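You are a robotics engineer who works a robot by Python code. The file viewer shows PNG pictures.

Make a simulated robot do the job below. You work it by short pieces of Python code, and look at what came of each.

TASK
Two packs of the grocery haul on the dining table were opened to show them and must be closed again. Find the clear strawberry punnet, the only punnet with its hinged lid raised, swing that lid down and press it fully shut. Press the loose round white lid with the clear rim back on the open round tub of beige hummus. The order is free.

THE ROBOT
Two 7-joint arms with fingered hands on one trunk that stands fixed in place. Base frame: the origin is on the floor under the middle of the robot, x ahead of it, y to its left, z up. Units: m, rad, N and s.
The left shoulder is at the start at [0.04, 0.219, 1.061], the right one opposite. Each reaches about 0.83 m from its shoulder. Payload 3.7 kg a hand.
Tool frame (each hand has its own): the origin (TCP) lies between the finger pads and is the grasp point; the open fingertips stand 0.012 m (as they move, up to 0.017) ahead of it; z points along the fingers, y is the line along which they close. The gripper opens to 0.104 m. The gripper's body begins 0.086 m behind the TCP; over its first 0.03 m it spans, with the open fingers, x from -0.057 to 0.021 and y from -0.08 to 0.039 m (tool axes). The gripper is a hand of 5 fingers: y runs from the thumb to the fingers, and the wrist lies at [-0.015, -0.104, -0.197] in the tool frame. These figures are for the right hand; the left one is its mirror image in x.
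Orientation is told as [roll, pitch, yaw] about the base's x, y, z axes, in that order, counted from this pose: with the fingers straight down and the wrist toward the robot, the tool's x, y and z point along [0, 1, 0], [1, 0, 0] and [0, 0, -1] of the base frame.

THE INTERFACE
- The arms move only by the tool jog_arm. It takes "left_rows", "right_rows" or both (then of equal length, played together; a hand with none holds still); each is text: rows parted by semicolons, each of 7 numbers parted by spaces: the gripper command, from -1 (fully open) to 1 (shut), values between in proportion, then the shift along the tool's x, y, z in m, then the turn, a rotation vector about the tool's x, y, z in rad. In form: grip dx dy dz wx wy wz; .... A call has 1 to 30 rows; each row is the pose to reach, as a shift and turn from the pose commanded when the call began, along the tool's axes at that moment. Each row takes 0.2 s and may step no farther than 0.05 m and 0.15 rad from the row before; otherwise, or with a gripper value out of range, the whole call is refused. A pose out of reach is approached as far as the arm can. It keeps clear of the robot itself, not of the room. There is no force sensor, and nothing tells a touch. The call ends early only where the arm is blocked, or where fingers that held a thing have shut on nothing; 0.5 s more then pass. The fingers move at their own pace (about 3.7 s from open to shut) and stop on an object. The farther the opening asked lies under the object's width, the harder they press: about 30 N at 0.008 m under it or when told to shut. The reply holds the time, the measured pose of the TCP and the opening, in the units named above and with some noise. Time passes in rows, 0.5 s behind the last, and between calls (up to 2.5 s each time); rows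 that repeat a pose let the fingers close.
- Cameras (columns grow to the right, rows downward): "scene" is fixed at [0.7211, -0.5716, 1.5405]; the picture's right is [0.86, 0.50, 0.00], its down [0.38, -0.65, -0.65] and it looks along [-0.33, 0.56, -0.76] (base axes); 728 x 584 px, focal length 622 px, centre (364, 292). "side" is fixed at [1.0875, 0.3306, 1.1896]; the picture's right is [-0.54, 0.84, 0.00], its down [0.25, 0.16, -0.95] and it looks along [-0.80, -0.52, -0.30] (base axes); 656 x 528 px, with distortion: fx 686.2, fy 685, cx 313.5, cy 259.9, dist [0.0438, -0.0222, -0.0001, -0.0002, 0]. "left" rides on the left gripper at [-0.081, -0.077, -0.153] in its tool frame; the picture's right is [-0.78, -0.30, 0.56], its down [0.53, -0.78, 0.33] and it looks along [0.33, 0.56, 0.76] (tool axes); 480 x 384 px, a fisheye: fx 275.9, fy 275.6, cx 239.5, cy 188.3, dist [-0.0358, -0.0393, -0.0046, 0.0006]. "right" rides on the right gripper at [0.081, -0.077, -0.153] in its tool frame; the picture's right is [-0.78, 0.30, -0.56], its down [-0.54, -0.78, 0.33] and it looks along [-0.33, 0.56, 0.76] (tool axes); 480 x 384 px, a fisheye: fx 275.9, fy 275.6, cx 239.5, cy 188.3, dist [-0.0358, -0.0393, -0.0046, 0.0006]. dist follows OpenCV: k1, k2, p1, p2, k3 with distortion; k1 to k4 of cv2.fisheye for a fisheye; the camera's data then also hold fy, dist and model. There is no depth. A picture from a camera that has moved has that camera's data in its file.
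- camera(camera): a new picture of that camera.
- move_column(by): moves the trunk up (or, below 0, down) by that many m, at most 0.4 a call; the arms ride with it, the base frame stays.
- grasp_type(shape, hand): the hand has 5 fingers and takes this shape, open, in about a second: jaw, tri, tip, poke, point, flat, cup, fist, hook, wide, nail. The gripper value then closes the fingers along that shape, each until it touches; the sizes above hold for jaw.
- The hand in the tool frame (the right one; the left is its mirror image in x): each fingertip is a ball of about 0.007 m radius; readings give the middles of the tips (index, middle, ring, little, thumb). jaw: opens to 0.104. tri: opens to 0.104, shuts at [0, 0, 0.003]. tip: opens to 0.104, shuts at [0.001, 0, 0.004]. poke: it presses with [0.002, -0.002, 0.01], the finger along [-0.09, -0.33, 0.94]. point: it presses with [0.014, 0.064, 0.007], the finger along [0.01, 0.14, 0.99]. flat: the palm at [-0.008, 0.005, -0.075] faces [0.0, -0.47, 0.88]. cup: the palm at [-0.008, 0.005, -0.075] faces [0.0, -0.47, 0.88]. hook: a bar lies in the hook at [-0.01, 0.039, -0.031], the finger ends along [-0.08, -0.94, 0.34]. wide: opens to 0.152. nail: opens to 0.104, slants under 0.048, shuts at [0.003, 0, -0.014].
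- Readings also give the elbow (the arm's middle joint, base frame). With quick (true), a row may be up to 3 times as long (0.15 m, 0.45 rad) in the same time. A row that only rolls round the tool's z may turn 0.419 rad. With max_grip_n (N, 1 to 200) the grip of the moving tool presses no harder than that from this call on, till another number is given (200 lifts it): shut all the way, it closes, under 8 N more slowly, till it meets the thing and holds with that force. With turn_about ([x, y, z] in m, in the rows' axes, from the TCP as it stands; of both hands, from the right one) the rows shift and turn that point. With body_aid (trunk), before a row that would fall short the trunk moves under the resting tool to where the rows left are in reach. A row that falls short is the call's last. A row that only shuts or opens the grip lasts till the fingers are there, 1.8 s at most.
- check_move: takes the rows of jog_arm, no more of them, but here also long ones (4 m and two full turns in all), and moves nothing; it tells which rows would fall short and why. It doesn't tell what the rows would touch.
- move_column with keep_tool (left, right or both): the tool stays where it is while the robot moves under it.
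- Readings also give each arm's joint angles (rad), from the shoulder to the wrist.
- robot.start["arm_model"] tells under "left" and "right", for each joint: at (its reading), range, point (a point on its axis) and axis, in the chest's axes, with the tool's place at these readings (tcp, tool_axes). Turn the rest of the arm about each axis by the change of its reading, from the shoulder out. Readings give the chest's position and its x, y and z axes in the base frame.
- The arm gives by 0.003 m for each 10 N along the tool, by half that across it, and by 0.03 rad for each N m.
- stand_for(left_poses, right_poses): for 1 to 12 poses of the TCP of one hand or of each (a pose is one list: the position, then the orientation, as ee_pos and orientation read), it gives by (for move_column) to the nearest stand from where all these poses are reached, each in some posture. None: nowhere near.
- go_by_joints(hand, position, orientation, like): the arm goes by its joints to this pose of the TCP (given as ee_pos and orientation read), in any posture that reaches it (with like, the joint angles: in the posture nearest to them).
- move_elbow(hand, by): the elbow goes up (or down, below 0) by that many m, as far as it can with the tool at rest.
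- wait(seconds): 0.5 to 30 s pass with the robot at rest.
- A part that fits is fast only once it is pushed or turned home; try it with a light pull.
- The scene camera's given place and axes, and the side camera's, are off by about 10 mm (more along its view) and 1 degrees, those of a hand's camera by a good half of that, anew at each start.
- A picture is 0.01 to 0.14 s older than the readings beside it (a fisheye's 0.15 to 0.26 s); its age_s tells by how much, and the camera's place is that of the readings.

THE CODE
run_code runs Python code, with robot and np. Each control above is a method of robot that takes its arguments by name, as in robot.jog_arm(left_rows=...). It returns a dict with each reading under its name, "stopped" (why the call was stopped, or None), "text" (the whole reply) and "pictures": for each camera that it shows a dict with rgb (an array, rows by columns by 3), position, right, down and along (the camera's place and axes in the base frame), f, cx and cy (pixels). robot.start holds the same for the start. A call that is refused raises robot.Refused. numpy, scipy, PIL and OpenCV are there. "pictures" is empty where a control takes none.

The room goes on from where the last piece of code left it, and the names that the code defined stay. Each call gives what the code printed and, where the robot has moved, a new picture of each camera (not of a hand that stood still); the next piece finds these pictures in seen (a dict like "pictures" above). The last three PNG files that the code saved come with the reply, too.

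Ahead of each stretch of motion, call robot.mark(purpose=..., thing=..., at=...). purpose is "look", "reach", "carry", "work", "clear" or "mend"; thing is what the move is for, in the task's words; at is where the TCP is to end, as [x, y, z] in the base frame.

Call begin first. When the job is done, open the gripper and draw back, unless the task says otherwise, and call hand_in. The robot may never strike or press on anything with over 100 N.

Request:
begin()

```text
The code runs in /workdir/runs/start0.
t: 0.0
left_ee_pos: [0.583, 0.13, 1.0841]
left_orientation: [0.0, 0.003, 0.0]
left_gripper_width: 0.1037
left_shape: jaw
left_fingertips: [[-0.0063, 0.0584, 0.0033], [0.0102, 0.0591, 0.0045], [0.0284, 0.0591, 0.0006], [0.0429, 0.057, -0.0188], [-0.0007, -0.0587, 0.0021]]
left_joint angles: [1.607, 0.358, -0.834, 1.381, 0.888, -1.869, 0.7]
left_elbow: [0.3432, 0.3146, 1.0858]
right_ee_pos: [0.3905, -0.3, 1.1287]
right_orientation: [0.002, 0.0, 0.0]
right_gripper_width: 0.1036
right_shape: jaw
right_fingertips: [[0.0059, 0.0573, 0.0025], [-0.0113, 0.0584, 0.004], [-0.0282, 0.0586, 0.0002], [-0.0428, 0.0565, -0.0189], [-0.0007, -0.0591, 0.0021]]
right_joint angles: [0.12, 2.274, 0.403, 1.965, 2.07, -1.155, 0.614]
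right_elbow: [0.0327, -0.4564, 1.2719]
trunk travel left (down, up): [-0.299, 0.173]
chest position: [0.0004, -0.0024, 1.06]
chest axes: [[1.0, -0.0002, -0.0013], [0.0002, 1.0, 0.0009], [0.0013, -0.0009, 1.0]]
at 0 s; pictures: scene, right, left, side
```

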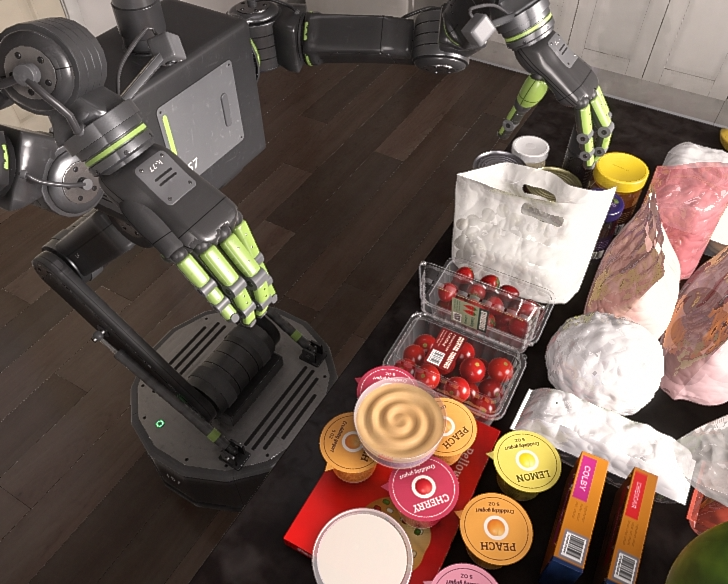

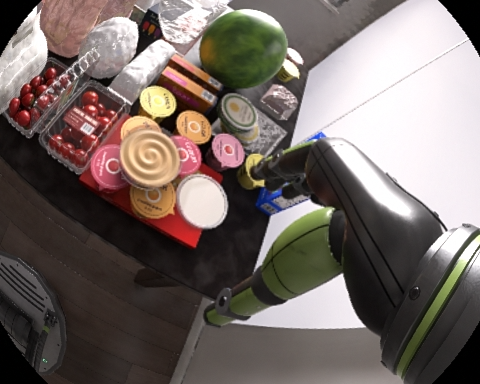

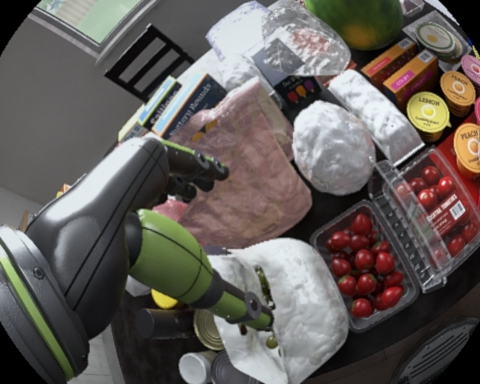

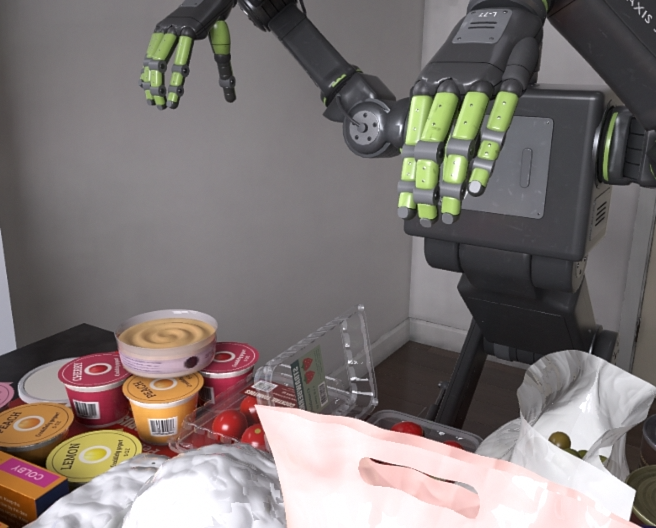

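```python
from PIL import Image
import cv2, json
P=robot.start['pictures']
for k,v in P.items():
    print(k,{a:(b if a!='rgb' else b.shape) for a,b in v.items()})
print({k:v for k,v in robot.start.items() if k not in('pictures','text')})
def crop(p,box,s,name,grid=20):
    im=Image.fromarray(p['rgb'] if isinstance(p,dict) else p).crop(box)
    im=im.resize((im.width*s,im.height*s),Image.LANCZOS)
    a=np.array(im).copy()
    if grid:
        for x in range((box[0]//grid+1)*grid,box[2],grid):
            X=int((x-box[0]+.5)*s); cv2.line(a,(X,0),(X,8),(0,255,255),1); cv2.putText(a,str(x),(X-12,20),0,0.4,(0,255,255),1)
        for y in range((box[1]//grid+1)*grid,box[3],grid):
            Y=int((y-box[1]+.5)*s); cv2.line(a,(0,Y),(8,Y),(0,255,255),1); cv2.putText(a,str(y),(10,Y+4),0,0.4,(0,255,255),1)
    Image.fromarray(a).save(name)
crop(P['scene'],(370,230,570,430),5,'a.png')
crop(P['side'],(150,280,510,480),3,'b.png')
crop(P['left'],(295,130,480,350),5,'c.png')
```

```text
scene {'position': array([ 0.7211, -0.5716,  1.5405]), 'right': array([0.8635, 0.5044, 0.    ]), 'down': array([ 0.3816, -0.6534, -0.6538]), 'along': array([-0.3298,  0.5646, -0.7567]), 'f': 621.5, 'cx': 364.0, 'cy': 292.0, 'age_s': 0.045, 'rgb': (584, 728, 3)}
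right {'position': array([ 0.3135, -0.2185,  1.28  ]), 'right': array([ 0.2959, -0.7768,  0.556 ]), 'down': array([-0.7782, -0.5335, -0.3312]), 'along': array([ 0.5539, -0.3347, -0.7623]), 'f': 275.9, 'cx': 239.5, 'cy': 188.3, 'fy': 275.6, 'dist': array([-0.0358, -0.0393, -0.0046,  0.0006]), 'model': 'fisheye', 'age_s': 0.185, 'rgb': (384, 480, 3)}
left {'position': array([0.5057, 0.0477, 1.2369]), 'right': array([-0.2972, -0.775 , -0.5577]), 'down': array([-0.7763,  0.5361, -0.3315]), 'along': array([ 0.556 ,  0.3344, -0.761 ]), 'f': 275.9, 'cx': 239.5, 'cy': 188.3, 'fy': 275.6, 'dist': array([-0.0358, -0.0393, -0.0046,  0.0006]), 'model': 'fisheye', 'age_s': 0.207, 'rgb': (384, 480, 3)}
side {'position': array([1.0875, 0.3306, 1.1896]), 'right': array([-0.5449,  0.8385,  0.    ]), 'down': array([ 0.2493,  0.162 , -0.9548]), 'along': array([-0.8006, -0.5203, -0.2973]), 'f': 686.2, 'cx': 313.5, 'cy': 259.9, 'fy': 685.0, 'dist': array([ 0.0438, -0.0222, -0.0001, -0.0002,  0.    ]), 'model': 'radial', 'age_s': 0.068, 'rgb': (528, 656, 3)}
{'stopped': None, 't': 0.0, 'left_ee_pos': [0.583, 0.13, 1.0841], 'left_orientation': [0.0, 0.003, 0.0], 'left_gripper_width': 0.1037, 'left_shape': 'jaw', 'left_fingertips': [[-0.0063, 0.0584, 0.0033], [0.0102, 0.0591, 0.0045], [0.0284, 0.0591, 0.0006], [0.0429, 0.057, -0.0188], [-0.0007, -0.0587, 0.0021]], 'left_joint angles': [1.607, 0.358, -0.834, 1.381, 0.888, -1.869, 0.7], 'left_elbow': [0.3432, 0.3146, 1.0858], 'right_ee_pos': [0.3905, -0.3, 1.1287], 'right_orientation': [0.002, 0.0, 0.0], 'right_gripper_width': 0.1036, 'right_shape': 'jaw', 'right_fingertips': [[0.0059, 0.0573, 0.0025], [-0.0113, 0.0584, 0.004], [-0.0282, 0.0586, 0.0002], [-0.0428, 0.0565, -0.0189], [-0.0007, -0.0591, 0.0021]], 'right_joint angles': [0.12, 2.274,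 0.403, 1.965, 2.07, -1.155, 0.614], 'right_elbow': [0.0327, -0.4564, 1.2719], 'trunk travel left (down, up)': [-0.299, 0.173], 'chest position': [0.0004, -0.0024, 1.06], 'chest axes': [[1.0, -0.0002, -0.0013], [0.0002, 1.0, 0.0009], [0.0013, -0.0009, 1.0]], 'arm_model': {'left': {'at': [1.60815, 0.35727, -0.83392, 1.38056, 0.8889, -1.86977, 0.69935], 'range': [[-1.15192, 2.96706], [-0.40143, 2.56563], [-2.56563, 2.56563], [0.03491, 2.51327], [-2.86234, 2.86234], [-2.00713, 2.00713], [-3.00197, 3.00197]], 'point': [[0.0387, 0.1516, 0.0005], [0.0387, 0.2201, 0.0004], [0.1277, 0.2534, 0.0038], [0.3403, 0.3172, 0.0254], [0.3958, 0.2691, 0.087], [0.4765, 0.1467, 0.2217], [0.5097, 0.1467, 0.1778]], 'axis': [[0.0, -1.0, 0.0009], [-0.0386, 0.0009, 0.9993], [-0.9362, -0.3497, -0.0358], [0.2634, -0.6303, -0.7303], [-0.4056, 0.6145, -0.6766], [-0.5135, -0.7656, -0.3875], [-0.6031, 0.0008, 0.7977]], 'slides': [False, False, False, False, False, False, False], 'tcp': [0.5813, 0.1315, 0.0246], 'tool_axes': [[0.0001, 1.0, -0.0009], [1.0, -0.0001, 0.0016], [0.0016, -0.0009, -1.0]]}, 'right': {'at': [0.11973, 2.27381, 0.4023, 1.96559, 2.06979, -1.15523, 0.61366], 'range': [[-1.15192, 2.96706], [-0.40143, 2.56563], [-2.56563, 2.56563], [0.03491, 2.51327], [-2.86234, 2.86234], [-2.00713, 2.00713], [-3.00197, 3.00197]], 'point': [[0.0387, -0.1497, 0.0008], [0.0387, -0.2182, 0.0008], [0.0312, -0.2907, 0.062], [0.0315, -0.4549, 0.2128], [0.1155, -0.4177, 0.2398], [0.2827, -0.3127, 0.2655], [0.3159, -0.3127, 0.2216]], 'axis': [[0.0, -1.0, 0.0009], [-0.9927, -0.0001, -0.1207], [-0.078, -0.7624, 0.6424], [-0.4734, 0.5954, 0.6491], [0.8399, 0.5273, 0.1289], [0.4597, -0.8172, 0.3476], [0.6031, -0.0001, -0.7977]], 'slides': [False, False, False, False, False, False, False], 'tcp': [0.3874, -0.2977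, 0.0684], 'tool_axes': [[-0.0004, 1.0, -0.0004], [1.0, 0.0004, 0.0016], [0.0016, -0.0004, -1.0]]}}}
at 0 s; pictures: a.png, b.png, c.png
```

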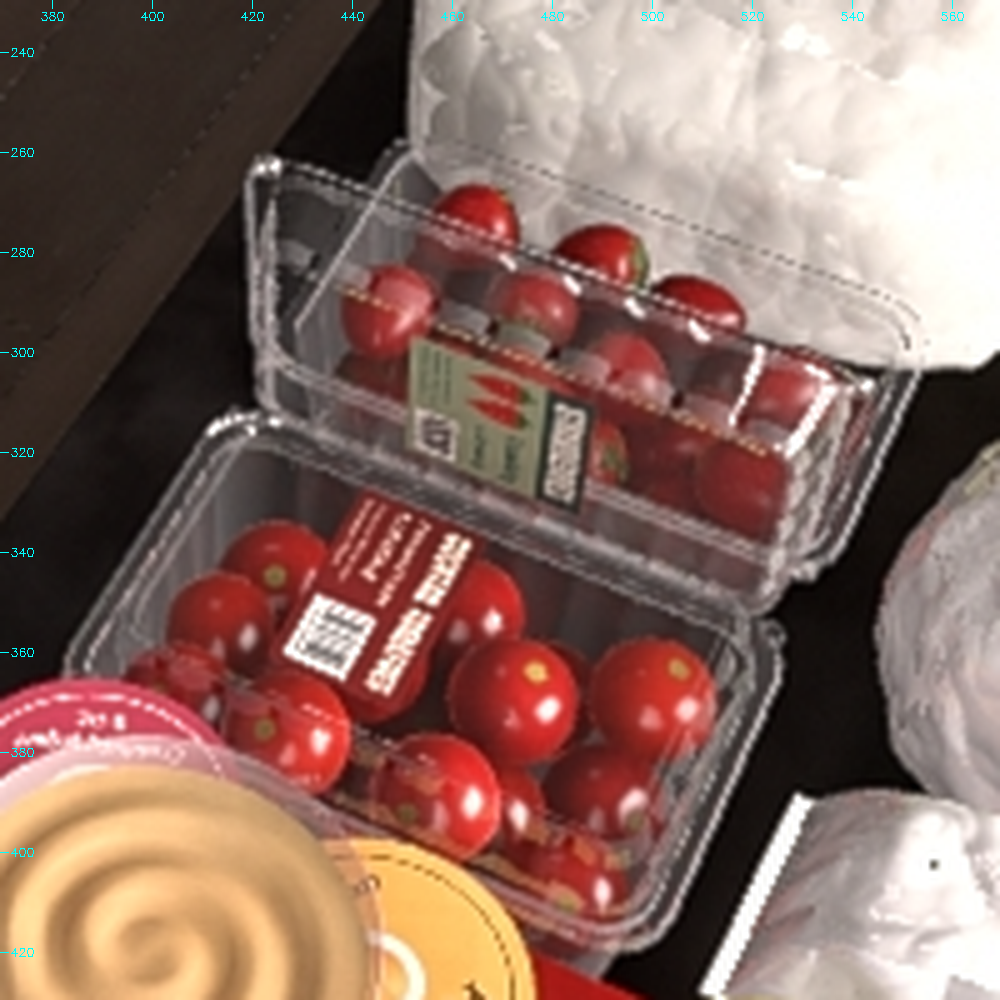

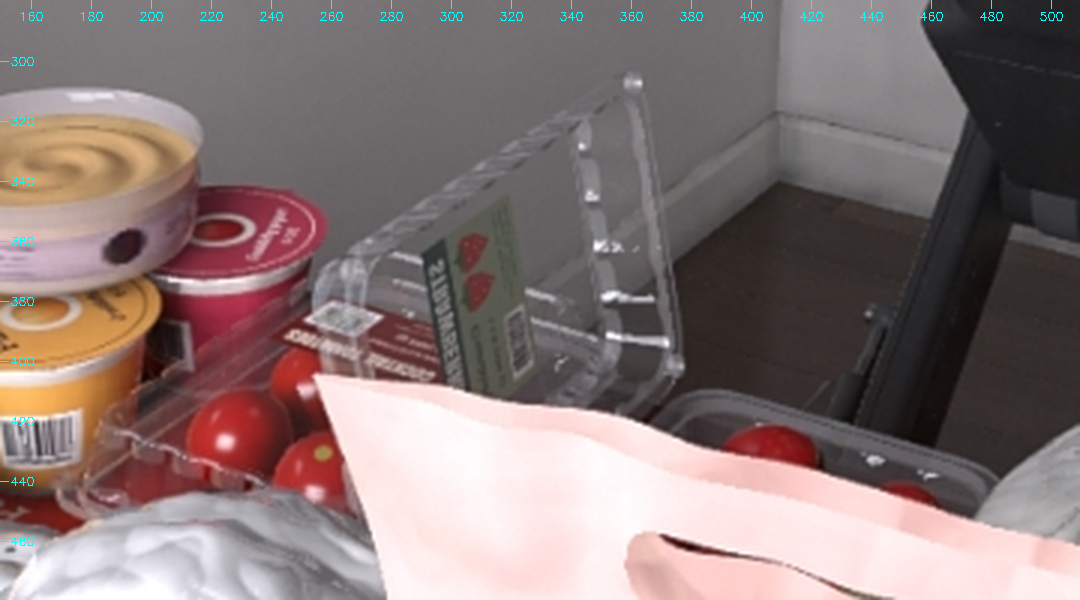

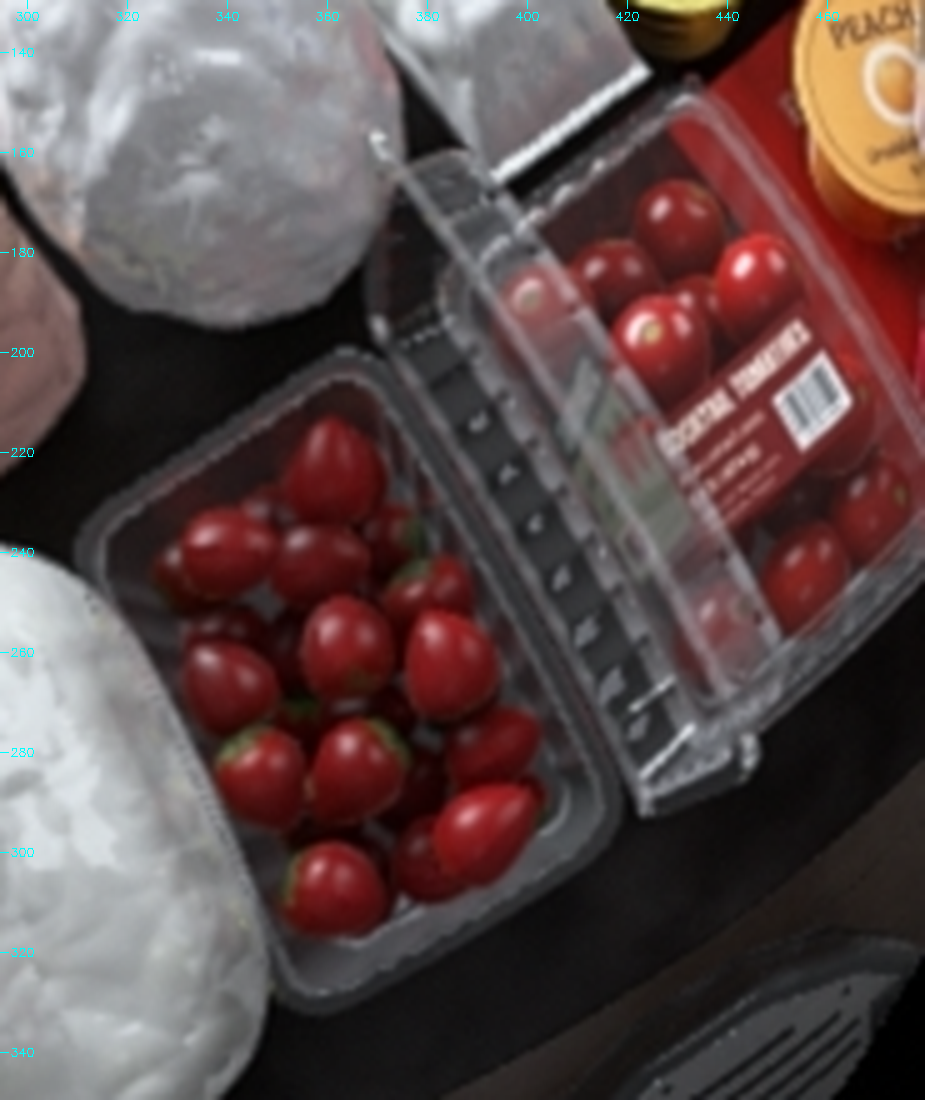

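```python
crop(P['scene'],(280,355,510,584),4,'a.png')
crop(P['side'],(0,290,280,490),4,'b.png')
crop(P['right'],(70,90,290,270),5,'c.png')
```

```text
at 0 s; pictures: a.png, b.png, c.png
```

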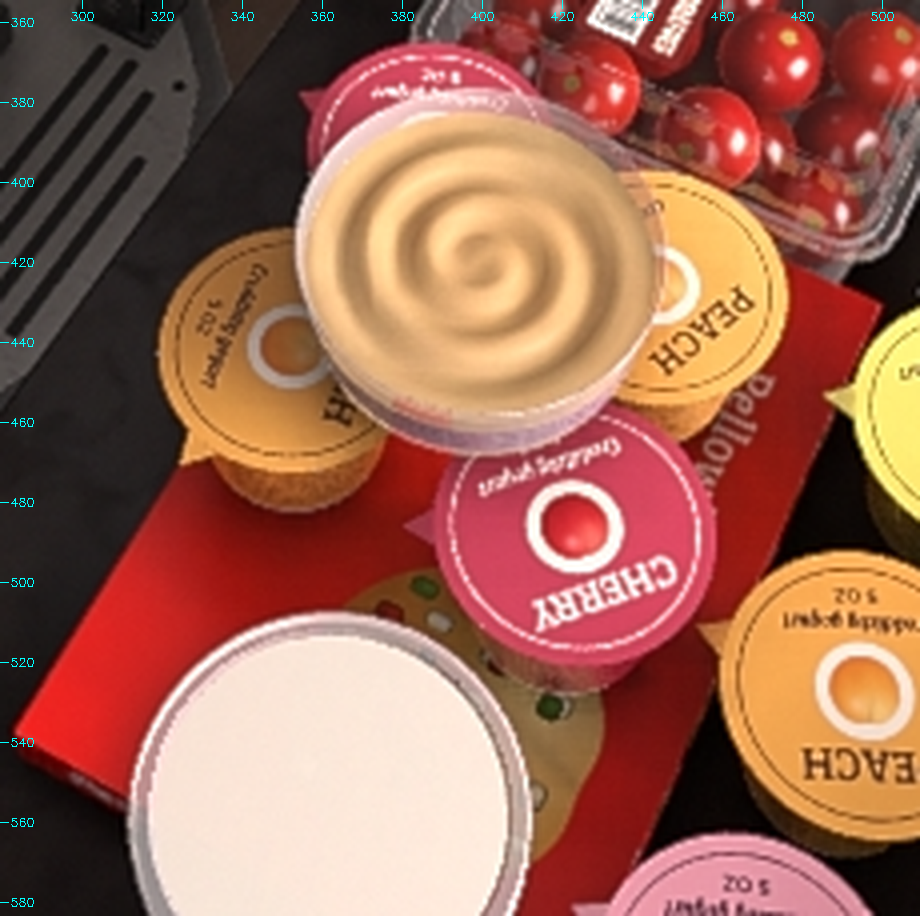

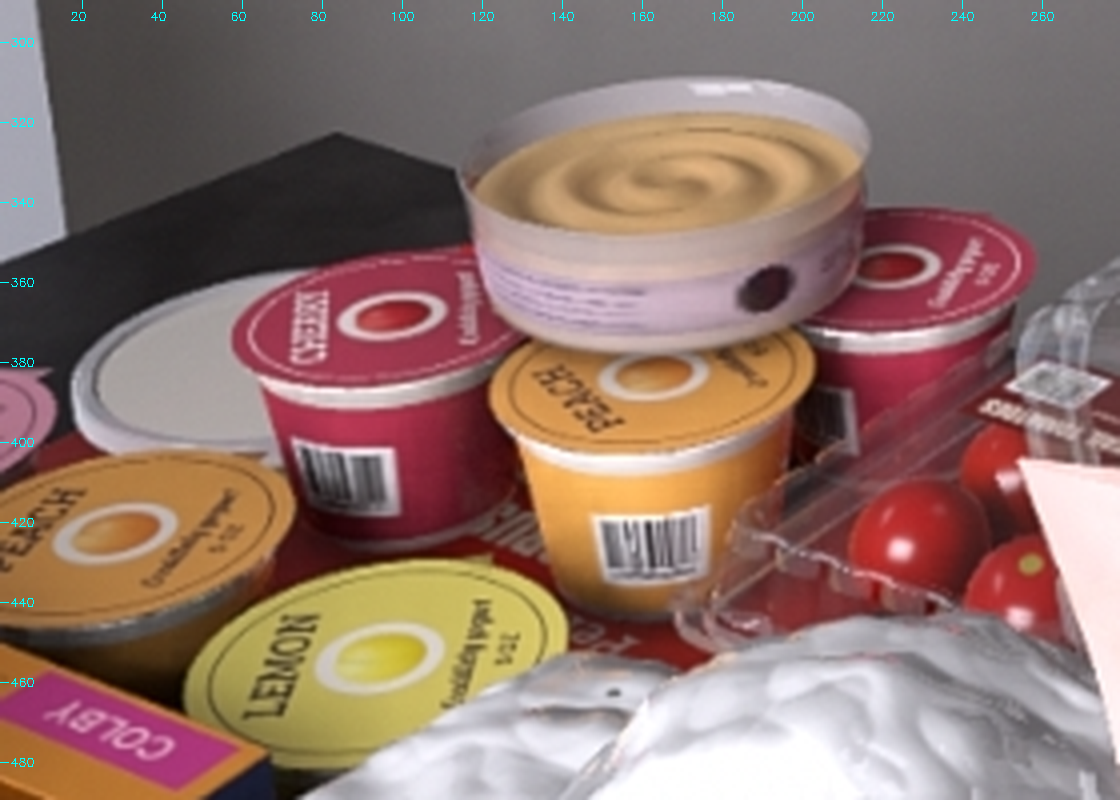

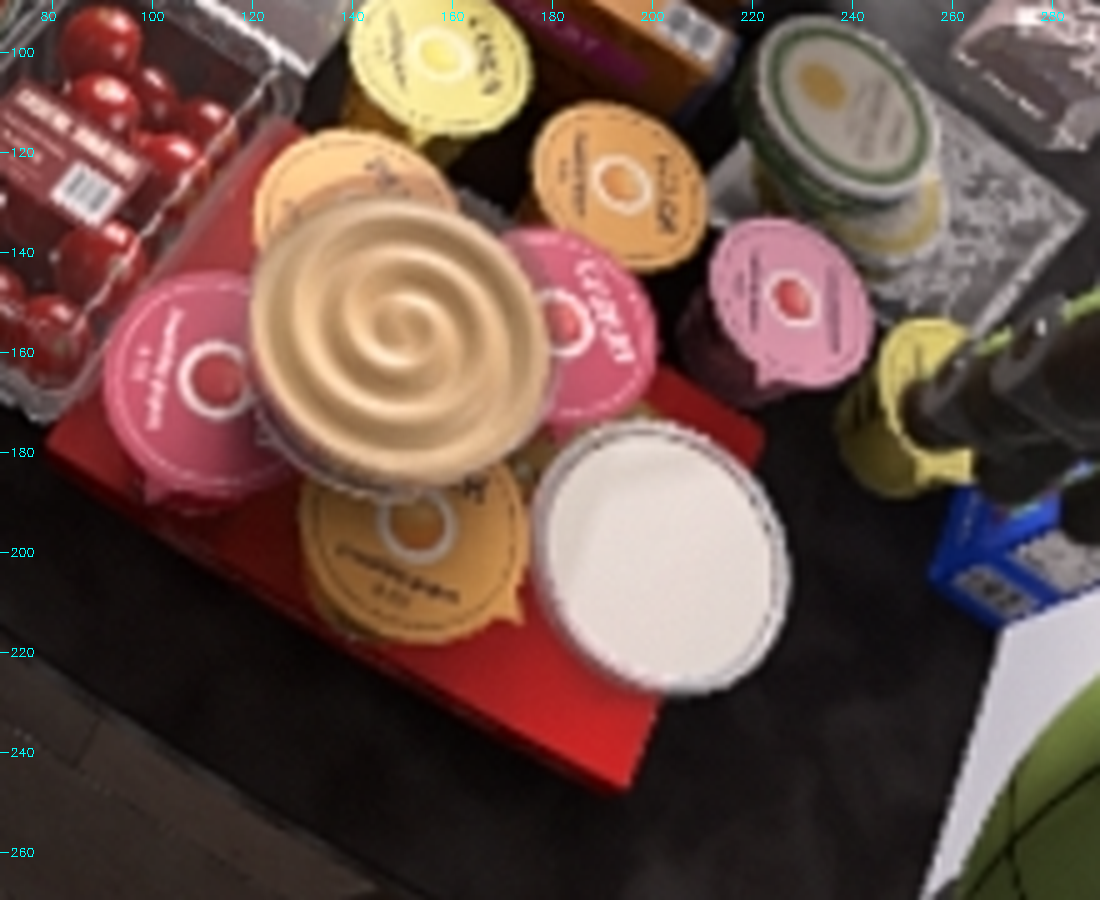

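```python
from scipy.spatial.transform import Rotation as Rot
from scipy.optimize import least_squares
def Rm(p):
    R=np.array([p['right'],p['down'],p['along']]).T
    u,s,vt=np.linalg.svd(R); return u@vt
def K(p): return np.array([[p['f'],0,p['cx']],[0,p.get('fy',p['f']),p['cy']],[0,0,1.]])
def proj(p,X,c=None):
    X=np.atleast_2d(np.array(X,float))
    R=Rm(p); t=np.array(p['position'],float)
    if c is not None:
        t=t+R@c[:3]; R=R@Rot.from_rotvec(c[3:6]).as_matrix()
    Y=(X-t)@R
    m=p.get('model')
    x=Y[:,0]/Y[:,2]; y=Y[:,1]/Y[:,2]
    if m=='fisheye':
        r=np.hypot(Y[:,0],Y[:,1])+1e-12; th=np.arctan2(r,Y[:,2]); k=p['dist']
        td=th*(1+k[0]*th**2+k[1]*th**4+k[2]*th**6+k[3]*th**8)
        x=Y[:,0]/r*td; y=Y[:,1]/r*td
    elif m=='radial':
        k1,k2,p1,p2,k3=p['dist']; r2=x*x+y*y; d=1+k1*r2+k2*r2**2+k3*r2**3
        x,y=x*d+2*p1*x*y+p2*(r2+2*x*x), y*d+p1*(r2+2*y*y)+2*p2*x*y
    return np.c_[p['f']*x+p['cx'],p.get('fy',p['f'])*y+p['cy']]
def ray(p,uv,c=None):
    uv=np.array(uv,float).reshape(-1,1,2); m=p.get('model')
    if m=='fisheye': n=cv2.fisheye.undistortPoints(uv,K(p),np.array(p['dist'],float))
    elif m=='radial': n=cv2.undistortPoints(uv,K(p),np.array(p['dist'],float))
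    else: n=cv2.undistortPoints(uv,K(p),None)
    n=n.reshape(-1,2); d=np.c_[n,np.ones(len(n))]
    R=Rm(p); t=np.array(p['position'],float)
    if c is not None:
        t=t+R@c[:3]; R=R@Rot.from_rotvec(c[3:6]).as_matrix()
    d=d@R.T; d/=np.linalg.norm(d,axis=1)[:,None]
    return t,d
def onz(p,uv,z,c=None):
    t,d=ray(p,uv,c); return t+d*((z-t[2])/d[:,2])[:,None]
C={k:np.zeros(6) for k in P}
def tri(obs,PP=None):
    PP=PP or P
    A=np.zeros((3,3));b=np.zeros(3)
    for k,uv in obs.items():
        t,d=ray(PP[k],uv,C[k.split('_')[0]]); d=d[0]; M=np.eye(3)-np.outer(d,d); A+=M;b+=M@t
    X=np.linalg.solve(A,b)
    return X,{k:np.round(proj(PP[k],X,C[k.split('_')[0]])[0]-uv,1).tolist() for k,uv in obs.items()}
np.set_printoptions(precision=4,suppress=True)
crop(P['scene'],(430,400,680,584),4,'a.png')
crop(P['left'],(340,10,480,180),6,'b.png')
crop(P['right'],(0,30,200,190),5,'c.png')
```

```text
at 0 s; pictures: a.png, b.png, c.png
```

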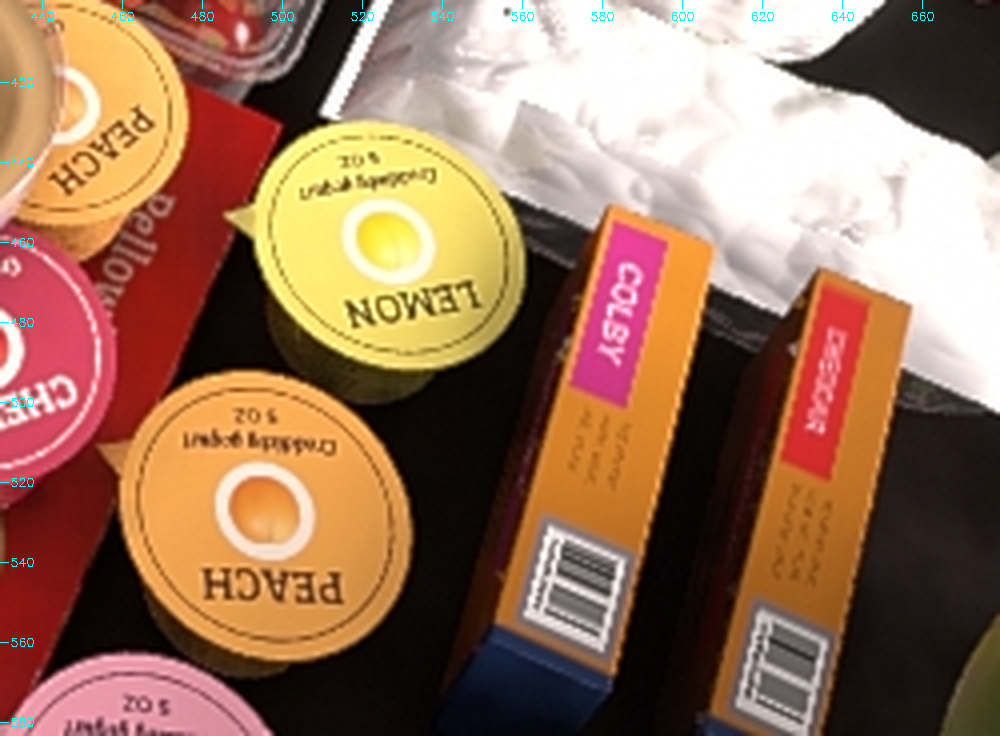

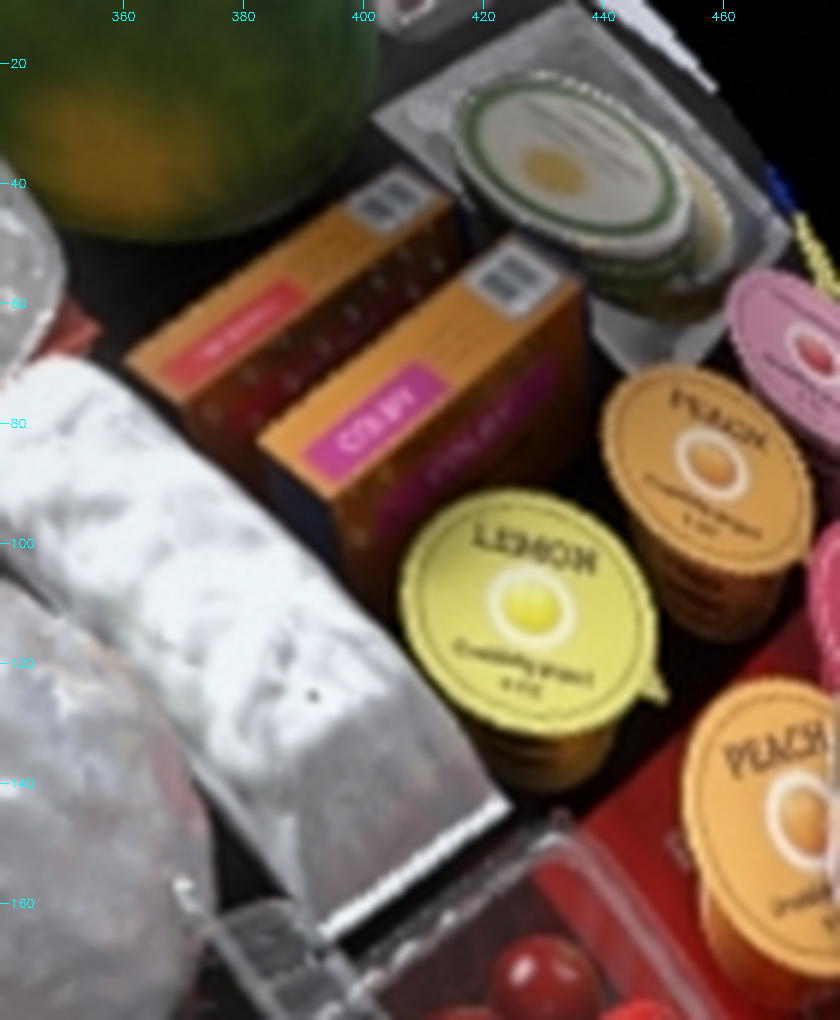

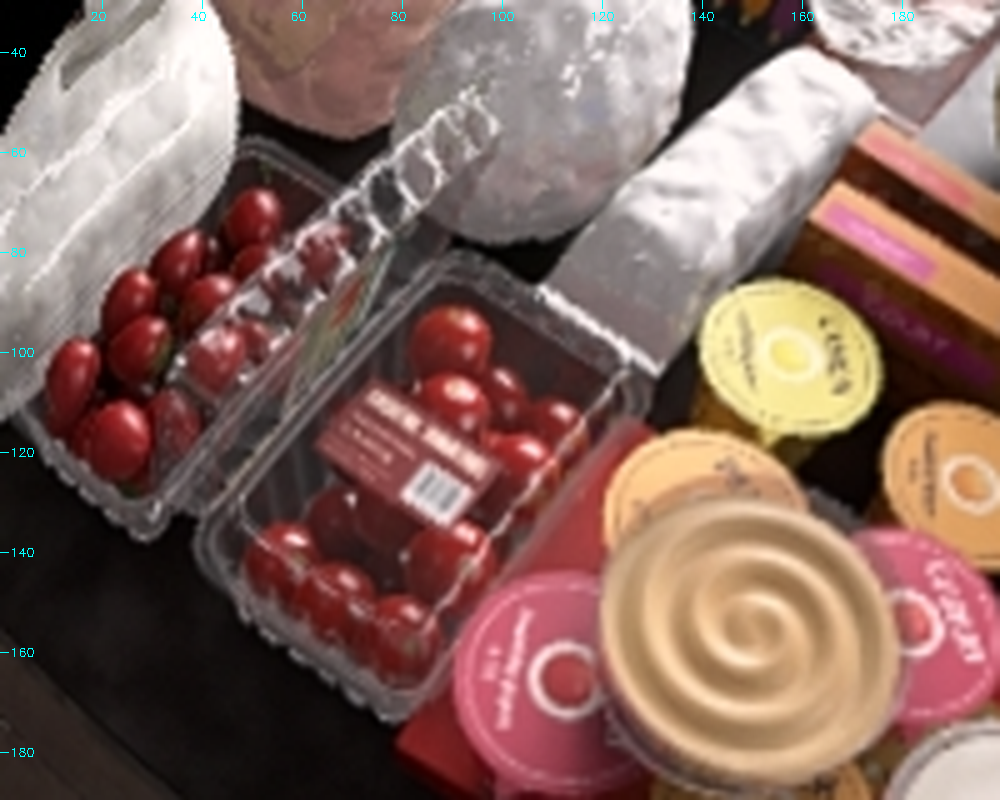

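```python
L={
'lemon':dict(scene=(526.5,459.75),left=(428.2,110.7),right=(158.1,100.3),side=(94.75,453.75)),
'peachT':dict(scene=(495.75,527),left=(458.2,86.8),right=(194.1,126.7),side=(28.25,422.75)),
'cherry':dict(scene=(423.25,486),side=(97.5,368.5),right=(182.1,154.1)),
'peachN':dict(scene=(352.25,440.75),right=(152.9,194.3)),
'cherry2':dict(side=(220.75,356.25),right=(112.9,165.5)),
'bar':dict(scene=(435.3,357.1),side=(264.5,385.5),left=(456.9,209.5),right=(86.9,127.9)),
'colby1':dict(scene=(581.75,451),left=(394.3,92.7),right=(161.3,72.1),side=(66.5,477)),
'colby2':dict(scene=(607.3,460.5),left=(382.7,82.5),right=(166.5,65.5)),
'dot':dict(scene=(556.25,402.25),left=(391.7,125.3),side=(153,462.5)),
'box1':dict(scene=(283.25,538.25),right=(195.1,247.5)),
'pack':dict(scene=(510.8,428.3),left=(424.5,143.7),right=(130.9,103.9)),
}
for k,o in L.items(): print(k,*tri(o))
R0=np.array([[0,1,0],[1,0,0],[0,0,-1.]]).T
def Rof(rpy): return Rot.from_euler('xyz',rpy).as_matrix()@R0
def tips(r,h): return np.array(r[h+'_ee_pos'])+np.array(r[h+'_fingertips'])@Rof(r[h+'_orientation']).T
def over(p,box,s,name,pts=(),lines=(),c=None):
    crop(p,box,s,name); a=np.array(Image.open(name)).copy()
    f=lambda X:((proj(p,X,c)-np.array(box[:2])+.5)*s)
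    for X in pts:
        for u in f(X): cv2.circle(a,tuple(int(round(x)) for x in u),3,(255,0,255),-1)
    for X in lines:
        cv2.polylines(a,[np.round(f(X)*16).astype(np.int32)],False,(0,255,0),1,cv2.LINE_AA,4)
    Image.fromarray(a).save(name); return a
S=robot.start
a=over(P['scene'],(170,220,310,350),5,'t.png',[tips(S,'right')])
b=over(P['scene'],(485,60,625,190),5,'t.png',[tips(S,'left')])
c=over(P['side'],(120,0,260,130),5,'t.png',[tips(S,'right')])
d=over(P['side'],(380,120,520,250),5,'t.png',[tips(S,'left')])
e=over(P['right'],(180,130,330,340),4,'t.png',[tips(S,'right')])
f=over(P['left'],(150,130,300,340),4,'t.png',[tips(S,'left')])
Image.fromarray(np.hstack([a,b])).save('a.png');Image.fromarray(np.hstack([c,d])).save('b.png');Image.fromarray(np.hstack([e,f])).save('c.png')
```

```text
lemon [ 0.7204 -0.1623  0.8134] {'scene': [1.2, -2.6], 'left': [1.3, -1.1], 'right': [-1.6, 0.8], 'side': [-3.9, 1.9]}
peachT [ 0.7187 -0.264   0.8149] {'scene': [-0.3, -0.9], 'left': [0.6, -0.5], 'right': [-1.2, -0.1], 'side': [-2.6, 0.8]}
cherry [ 0.6243 -0.2705  0.8358] {'scene': [-1.5, -2.0], 'side': [-4.1, 0.5], 'right': [-1.1, 0.0]}
peachN [ 0.5223 -0.2621  0.8297] {'scene': [-0.6, 0.3], 'right': [-0.2, -0.5]}
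cherry2 [ 0.5211 -0.1719  0.8362] {'side': [-1.7, -0.3], 'right': [-1.1, 0.1]}
bar [ 0.5525 -0.0868  0.8301] {'scene': [-0.3, -5.4], 'side': [-4.4, 4.1], 'left': [0.8, -3.1], 'right': [-1.7, 1.7]}
colby1 [ 0.7774 -0.1264  0.8347] {'scene': [3.6, -3.3], 'left': [2.4, -0.8], 'right': [-1.6, 1.1], 'side': [-3.7, 2.0]}
colby2 [ 0.8106 -0.124   0.833 ] {'scene': [5.0, -1.2], 'left': [2.3, 0.1], 'right': [-0.9, 0.7]}
dot [ 0.7251 -0.0761  0.8351] {'scene': [1.7, -3.9], 'left': [2.8, 0.1], 'side': [-2.7, 4.2]}
box1 [ 0.4985 -0.3929  0.7723] {'scene': [-3.2, 1.0], 'right': [-0.7, -1.8]}
pack [ 0.6874 -0.1175  0.7888] {'scene': [1.8, -1.1], 'left': [0.1, -1.7], 'right': [-1.0, 1.6]}
at 0 s; pictures: a.png, b.png, c.png
```

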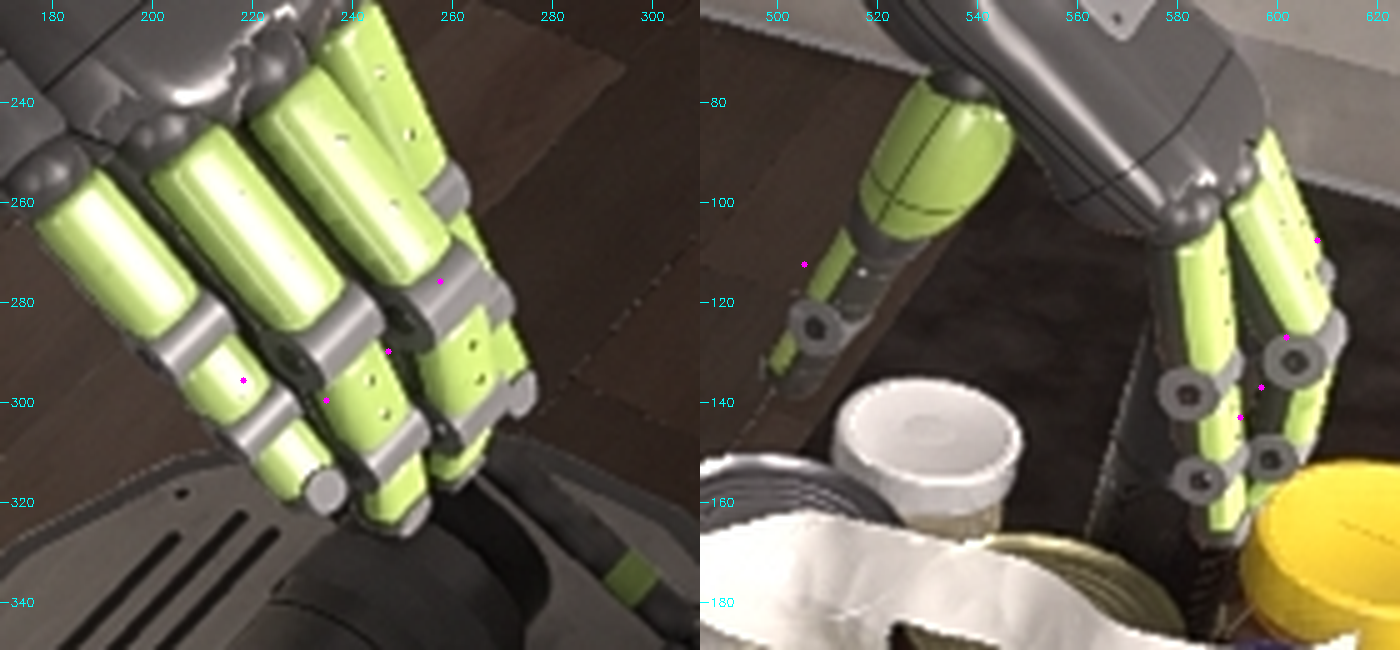

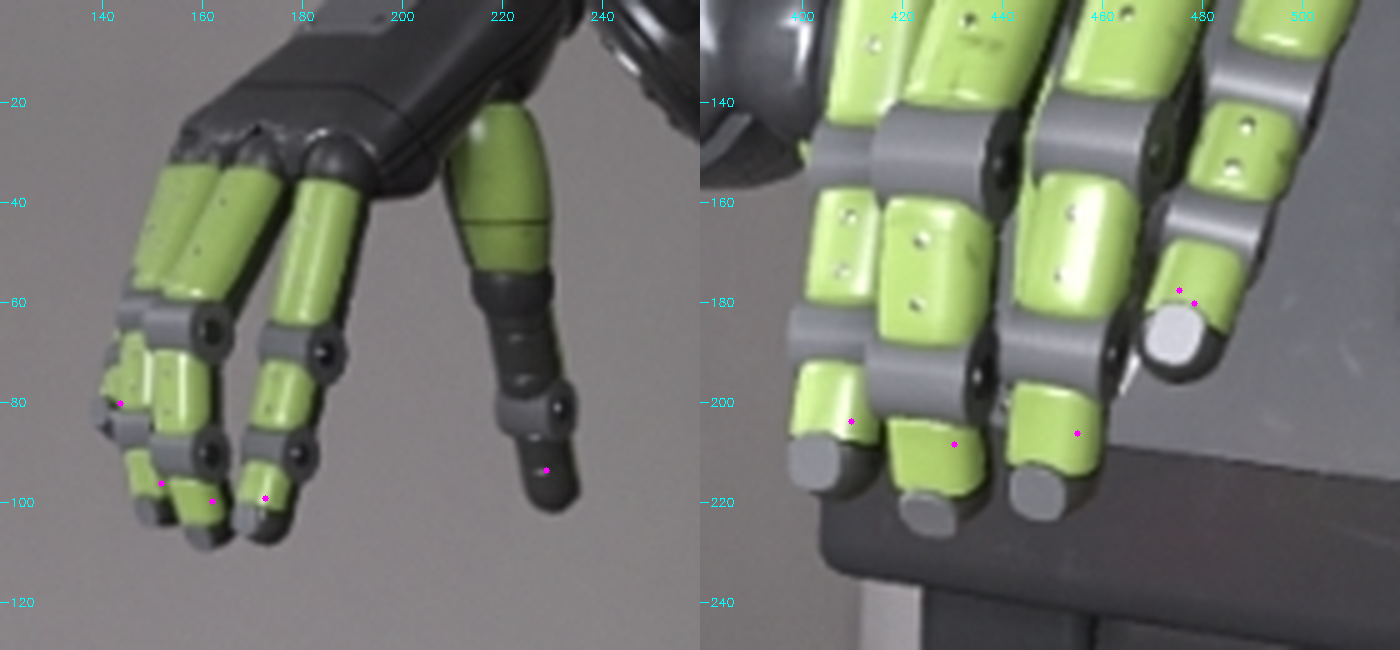

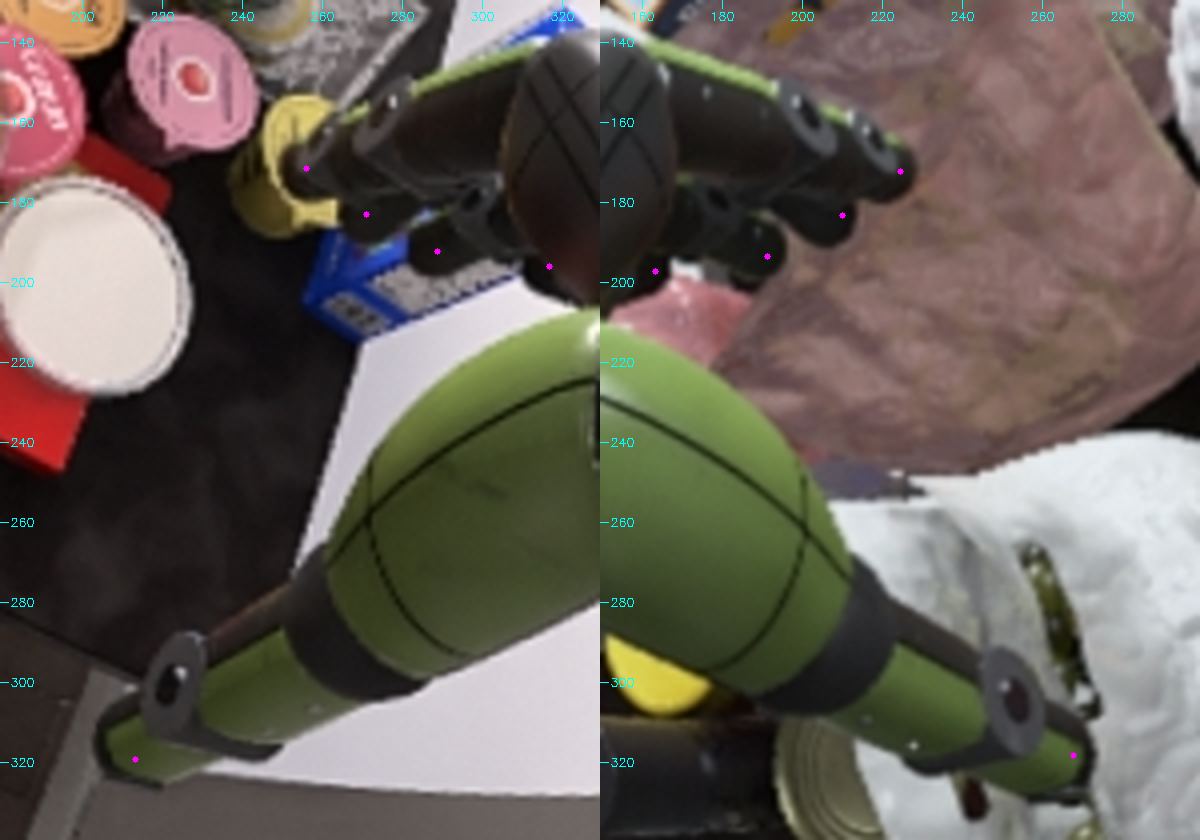

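```python
tr,tl=tips(S,'right'),tips(S,'left')
PP=dict(P)
KN=[('scene',tr[3],(232.5,316.5)),('scene',tr[2],(248.7,320.5)),('scene',tr[1],(260.7,311.9)),('scene',tr[0],(270.1,296.5)),
('scene',tl[0],(588.9,163.9)),('scene',tl[4],(501.9,133.1)),
('side',tr[0],(172.5,103.5)),('side',tr[1],(161.1,104.3)),('side',tr[2],(150.7,100.1)),('side',tr[4],(230.1,96.9)),
('side',tl[0],(405.9,211.1)),('side',tl[1],(427.1,217.9)),('side',tl[2],(450.1,214.5)),('side',tl[3],(476.3,187.1)),
('right',tr[0],(256.5,172)),('right',tr[1],(272,182.75)),('right',tr[2],(289,191.5)),('right',tr[4],(214,315)),
('left',tl[0],(221,172.5)),('left',tl[1],(206.25,183.75)),('left',tl[2],(189,192.5)),('left',tl[4],(263.25,318.25))]
cams=['scene','side','right','left']
def px(box,s,pts): return np.array(pts,float)/s+np.array(box[:2])-.5
# circle edge observations
CIR={'tub':{'scene':px((280,355),4,[(296,245),(322,168),(385,108),(478,87),(570,110),(640,172),(664,258),(640,338),(575,395),(485,416),(395,398),(322,335)]),
 'side':px((0,290),4,[(458,172),(490,133),(570,98),(660,80),(750,78),(830,96),(872,135),(845,177),(770,213),(680,233),(580,235),(500,218)]),
 'right':px((70,90),5,[(250,320),(275,245),(330,203),(400,194),(480,222),(535,285),(552,355),(525,435),(470,476),(400,486),(325,462),(270,400)])},
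 'lid':{'scene':px((280,355),4,[(128,815),(148,725),(215,645),(325,611),(440,645),(510,725),(533,820),(522,885),(143,890)]),
 'side':px((0,290),4,[(73,385),(95,342),(150,305),(220,280),(290,269)]),
 'right':px((70,90),5,[(531,530),(550,465),(590,430),(650,420),(720,446),(772,505),(792,580),(772,650),(725,686)])}}
def circ(q,n=180):
    t=np.linspace(0,2*np.pi,n); return np.c_[q[0]+q[3]*np.cos(t),q[1]+q[3]*np.sin(t),np.full(n,q[2])]
def cres(p,c,q,uv):
    X=onz(p,uv,q[2],c); d=X[:,:2]-q[:2]; n=np.linalg.norm(d,axis=1); t=np.arctan2(d[:,1],d[:,0])
    f=lambda t:proj(p,np.c_[q[0]+q[3]*np.cos(t),q[1]+q[3]*np.sin(t),np.full(len(t),q[2])],c)
    a=f(t); T=f(t+1e-3)-a; T/=np.linalg.norm(T,axis=1)[:,None]
    e=uv-a; return e[:,0]*T[:,1]-e[:,1]*T[:,0]
Q={'tub':np.array([.565,-.22,.87,.055]),'lid':np.array([.58,-.36,.79,.058])}
def BA(level=[]):
    names=list(L); qn=list(CIR)
    x0=np.concatenate([C[k] for k in cams]+[tri(L[n],PP)[0] for n in names]+[Q[n] for n in qn])
    def un(x):
        c={k:x[6*i:6*i+6] for i,k in enumerate(cams)}; X={n:x[24+3*i:27+3*i] for i,n in enumerate(names)}
        o=24+3*len(names); q={n:x[o+4*i:o+4*i+4] for i,n in enumerate(qn)}; return c,X,q
    def res(x):
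        c,X,q=un(x); r=[]
        for k in cams:
            s=1 if k in('scene','side') else .55
            r+=list(c[k]/(s*np.array([.007,.007,.012,.013,.013,.013])))
        for k,Y,uv in KN: r+=list((proj(PP[k],Y,c[k.split('_')[0]])[0]-uv)/2.0)
        for n in names:
            for k,uv in L[n].items(): r+=list((proj(PP[k],X[n],c[k.split('_')[0]])[0]-uv)/0.6)
        for n in qn:
            for k,uv in CIR[n].items(): r+=list(cres(PP[k],c[k.split('_')[0]],q[n],uv)/0.9)
        for a,b in level: r.append((X[a][2]-X[b][2])/.0007)
        return np.array(r)
    s=least_squares(res,x0,x_scale=0.01,loss='soft_l1',f_scale=2)
    c,X,q=un(s.x); sd=np.sqrt(np.diag(np.linalg.inv(s.jac.T@s.jac))); cs,Xs,qs=un(sd)
    print('rms',np.sqrt(np.mean(s.fun**2)),'max',abs(s.fun).max())
    for k in cams: C[k]=c[k].copy(); print(k,c[k])
    for n in names: print(n,X[n],Xs[n])
    for n in qn: Q[n]=q[n].copy(); print(n,q[n],qs[n])
    return X
LEV=[('lemon','peachT'),('cherry','peachN'),('cherry','cherry2'),('colby1','colby2')]
XL=BA(LEV)
ln=[circ(Q['tub']),circ(Q['lid'])]
over(P['scene'],(280,355,510,584),4,'a.png',lines=ln,c=C['scene'])
over(P['side'],(0,290,280,490),4,'b.png',lines=ln,c=C['side'])
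over(P['right'],(70,90,290,270),5,'c.png',lines=ln,c=C['right']);
```

```text
rms 0.7220239967001493 max 3.01963710537862
scene [-0.0077 -0.015  -0.0292  0.0066  0.0017  0.0011]
side [ 0.0037 -0.0065  0.0014 -0.0019 -0.0025 -0.001 ]
right [ 0.0002 -0.0004 -0.0088  0.0014 -0.0049 -0.004 ]
left [ 0.0024  0.0001 -0.0006  0.0011  0.0011 -0.0022]
lemon [ 0.7162 -0.1574  0.8209] [0.0016 0.0013 0.0017]
peachT [ 0.7152 -0.2596  0.821 ] [0.0016 0.0015 0.0017]
cherry [ 0.6193 -0.2658  0.8413] [0.0014 0.0013 0.0016]
peachN [ 0.5127 -0.2572  0.8415] [0.0014 0.0014 0.0017]
cherry2 [ 0.518  -0.1687  0.841 ] [0.0015 0.0013 0.0015]
bar [ 0.5475 -0.0825  0.8399] [0.0014 0.0012 0.0015]
colby1 [ 0.7732 -0.1218  0.8421] [0.0018 0.0014 0.0017]
colby2 [ 0.805  -0.1189  0.8421] [0.0019 0.0015 0.0018]
dot [ 0.7216 -0.0718  0.8452] [0.0016 0.0012 0.0016]
box1 [ 0.4897 -0.3897  0.7818] [0.0017 0.0018 0.0028]
pack [ 0.6805 -0.1128  0.8012] [0.0017 0.0015 0.0022]
tub [ 0.5562 -0.2156  0.8807  0.0578] [0.0012 0.0011 0.0013 0.0004]
lid [ 0.5876 -0.3611  0.7908  0.0614] [0.0015 0.0016 0.0022 0.0005]
at 0 s; pictures: a.png, b.png, c.png
```

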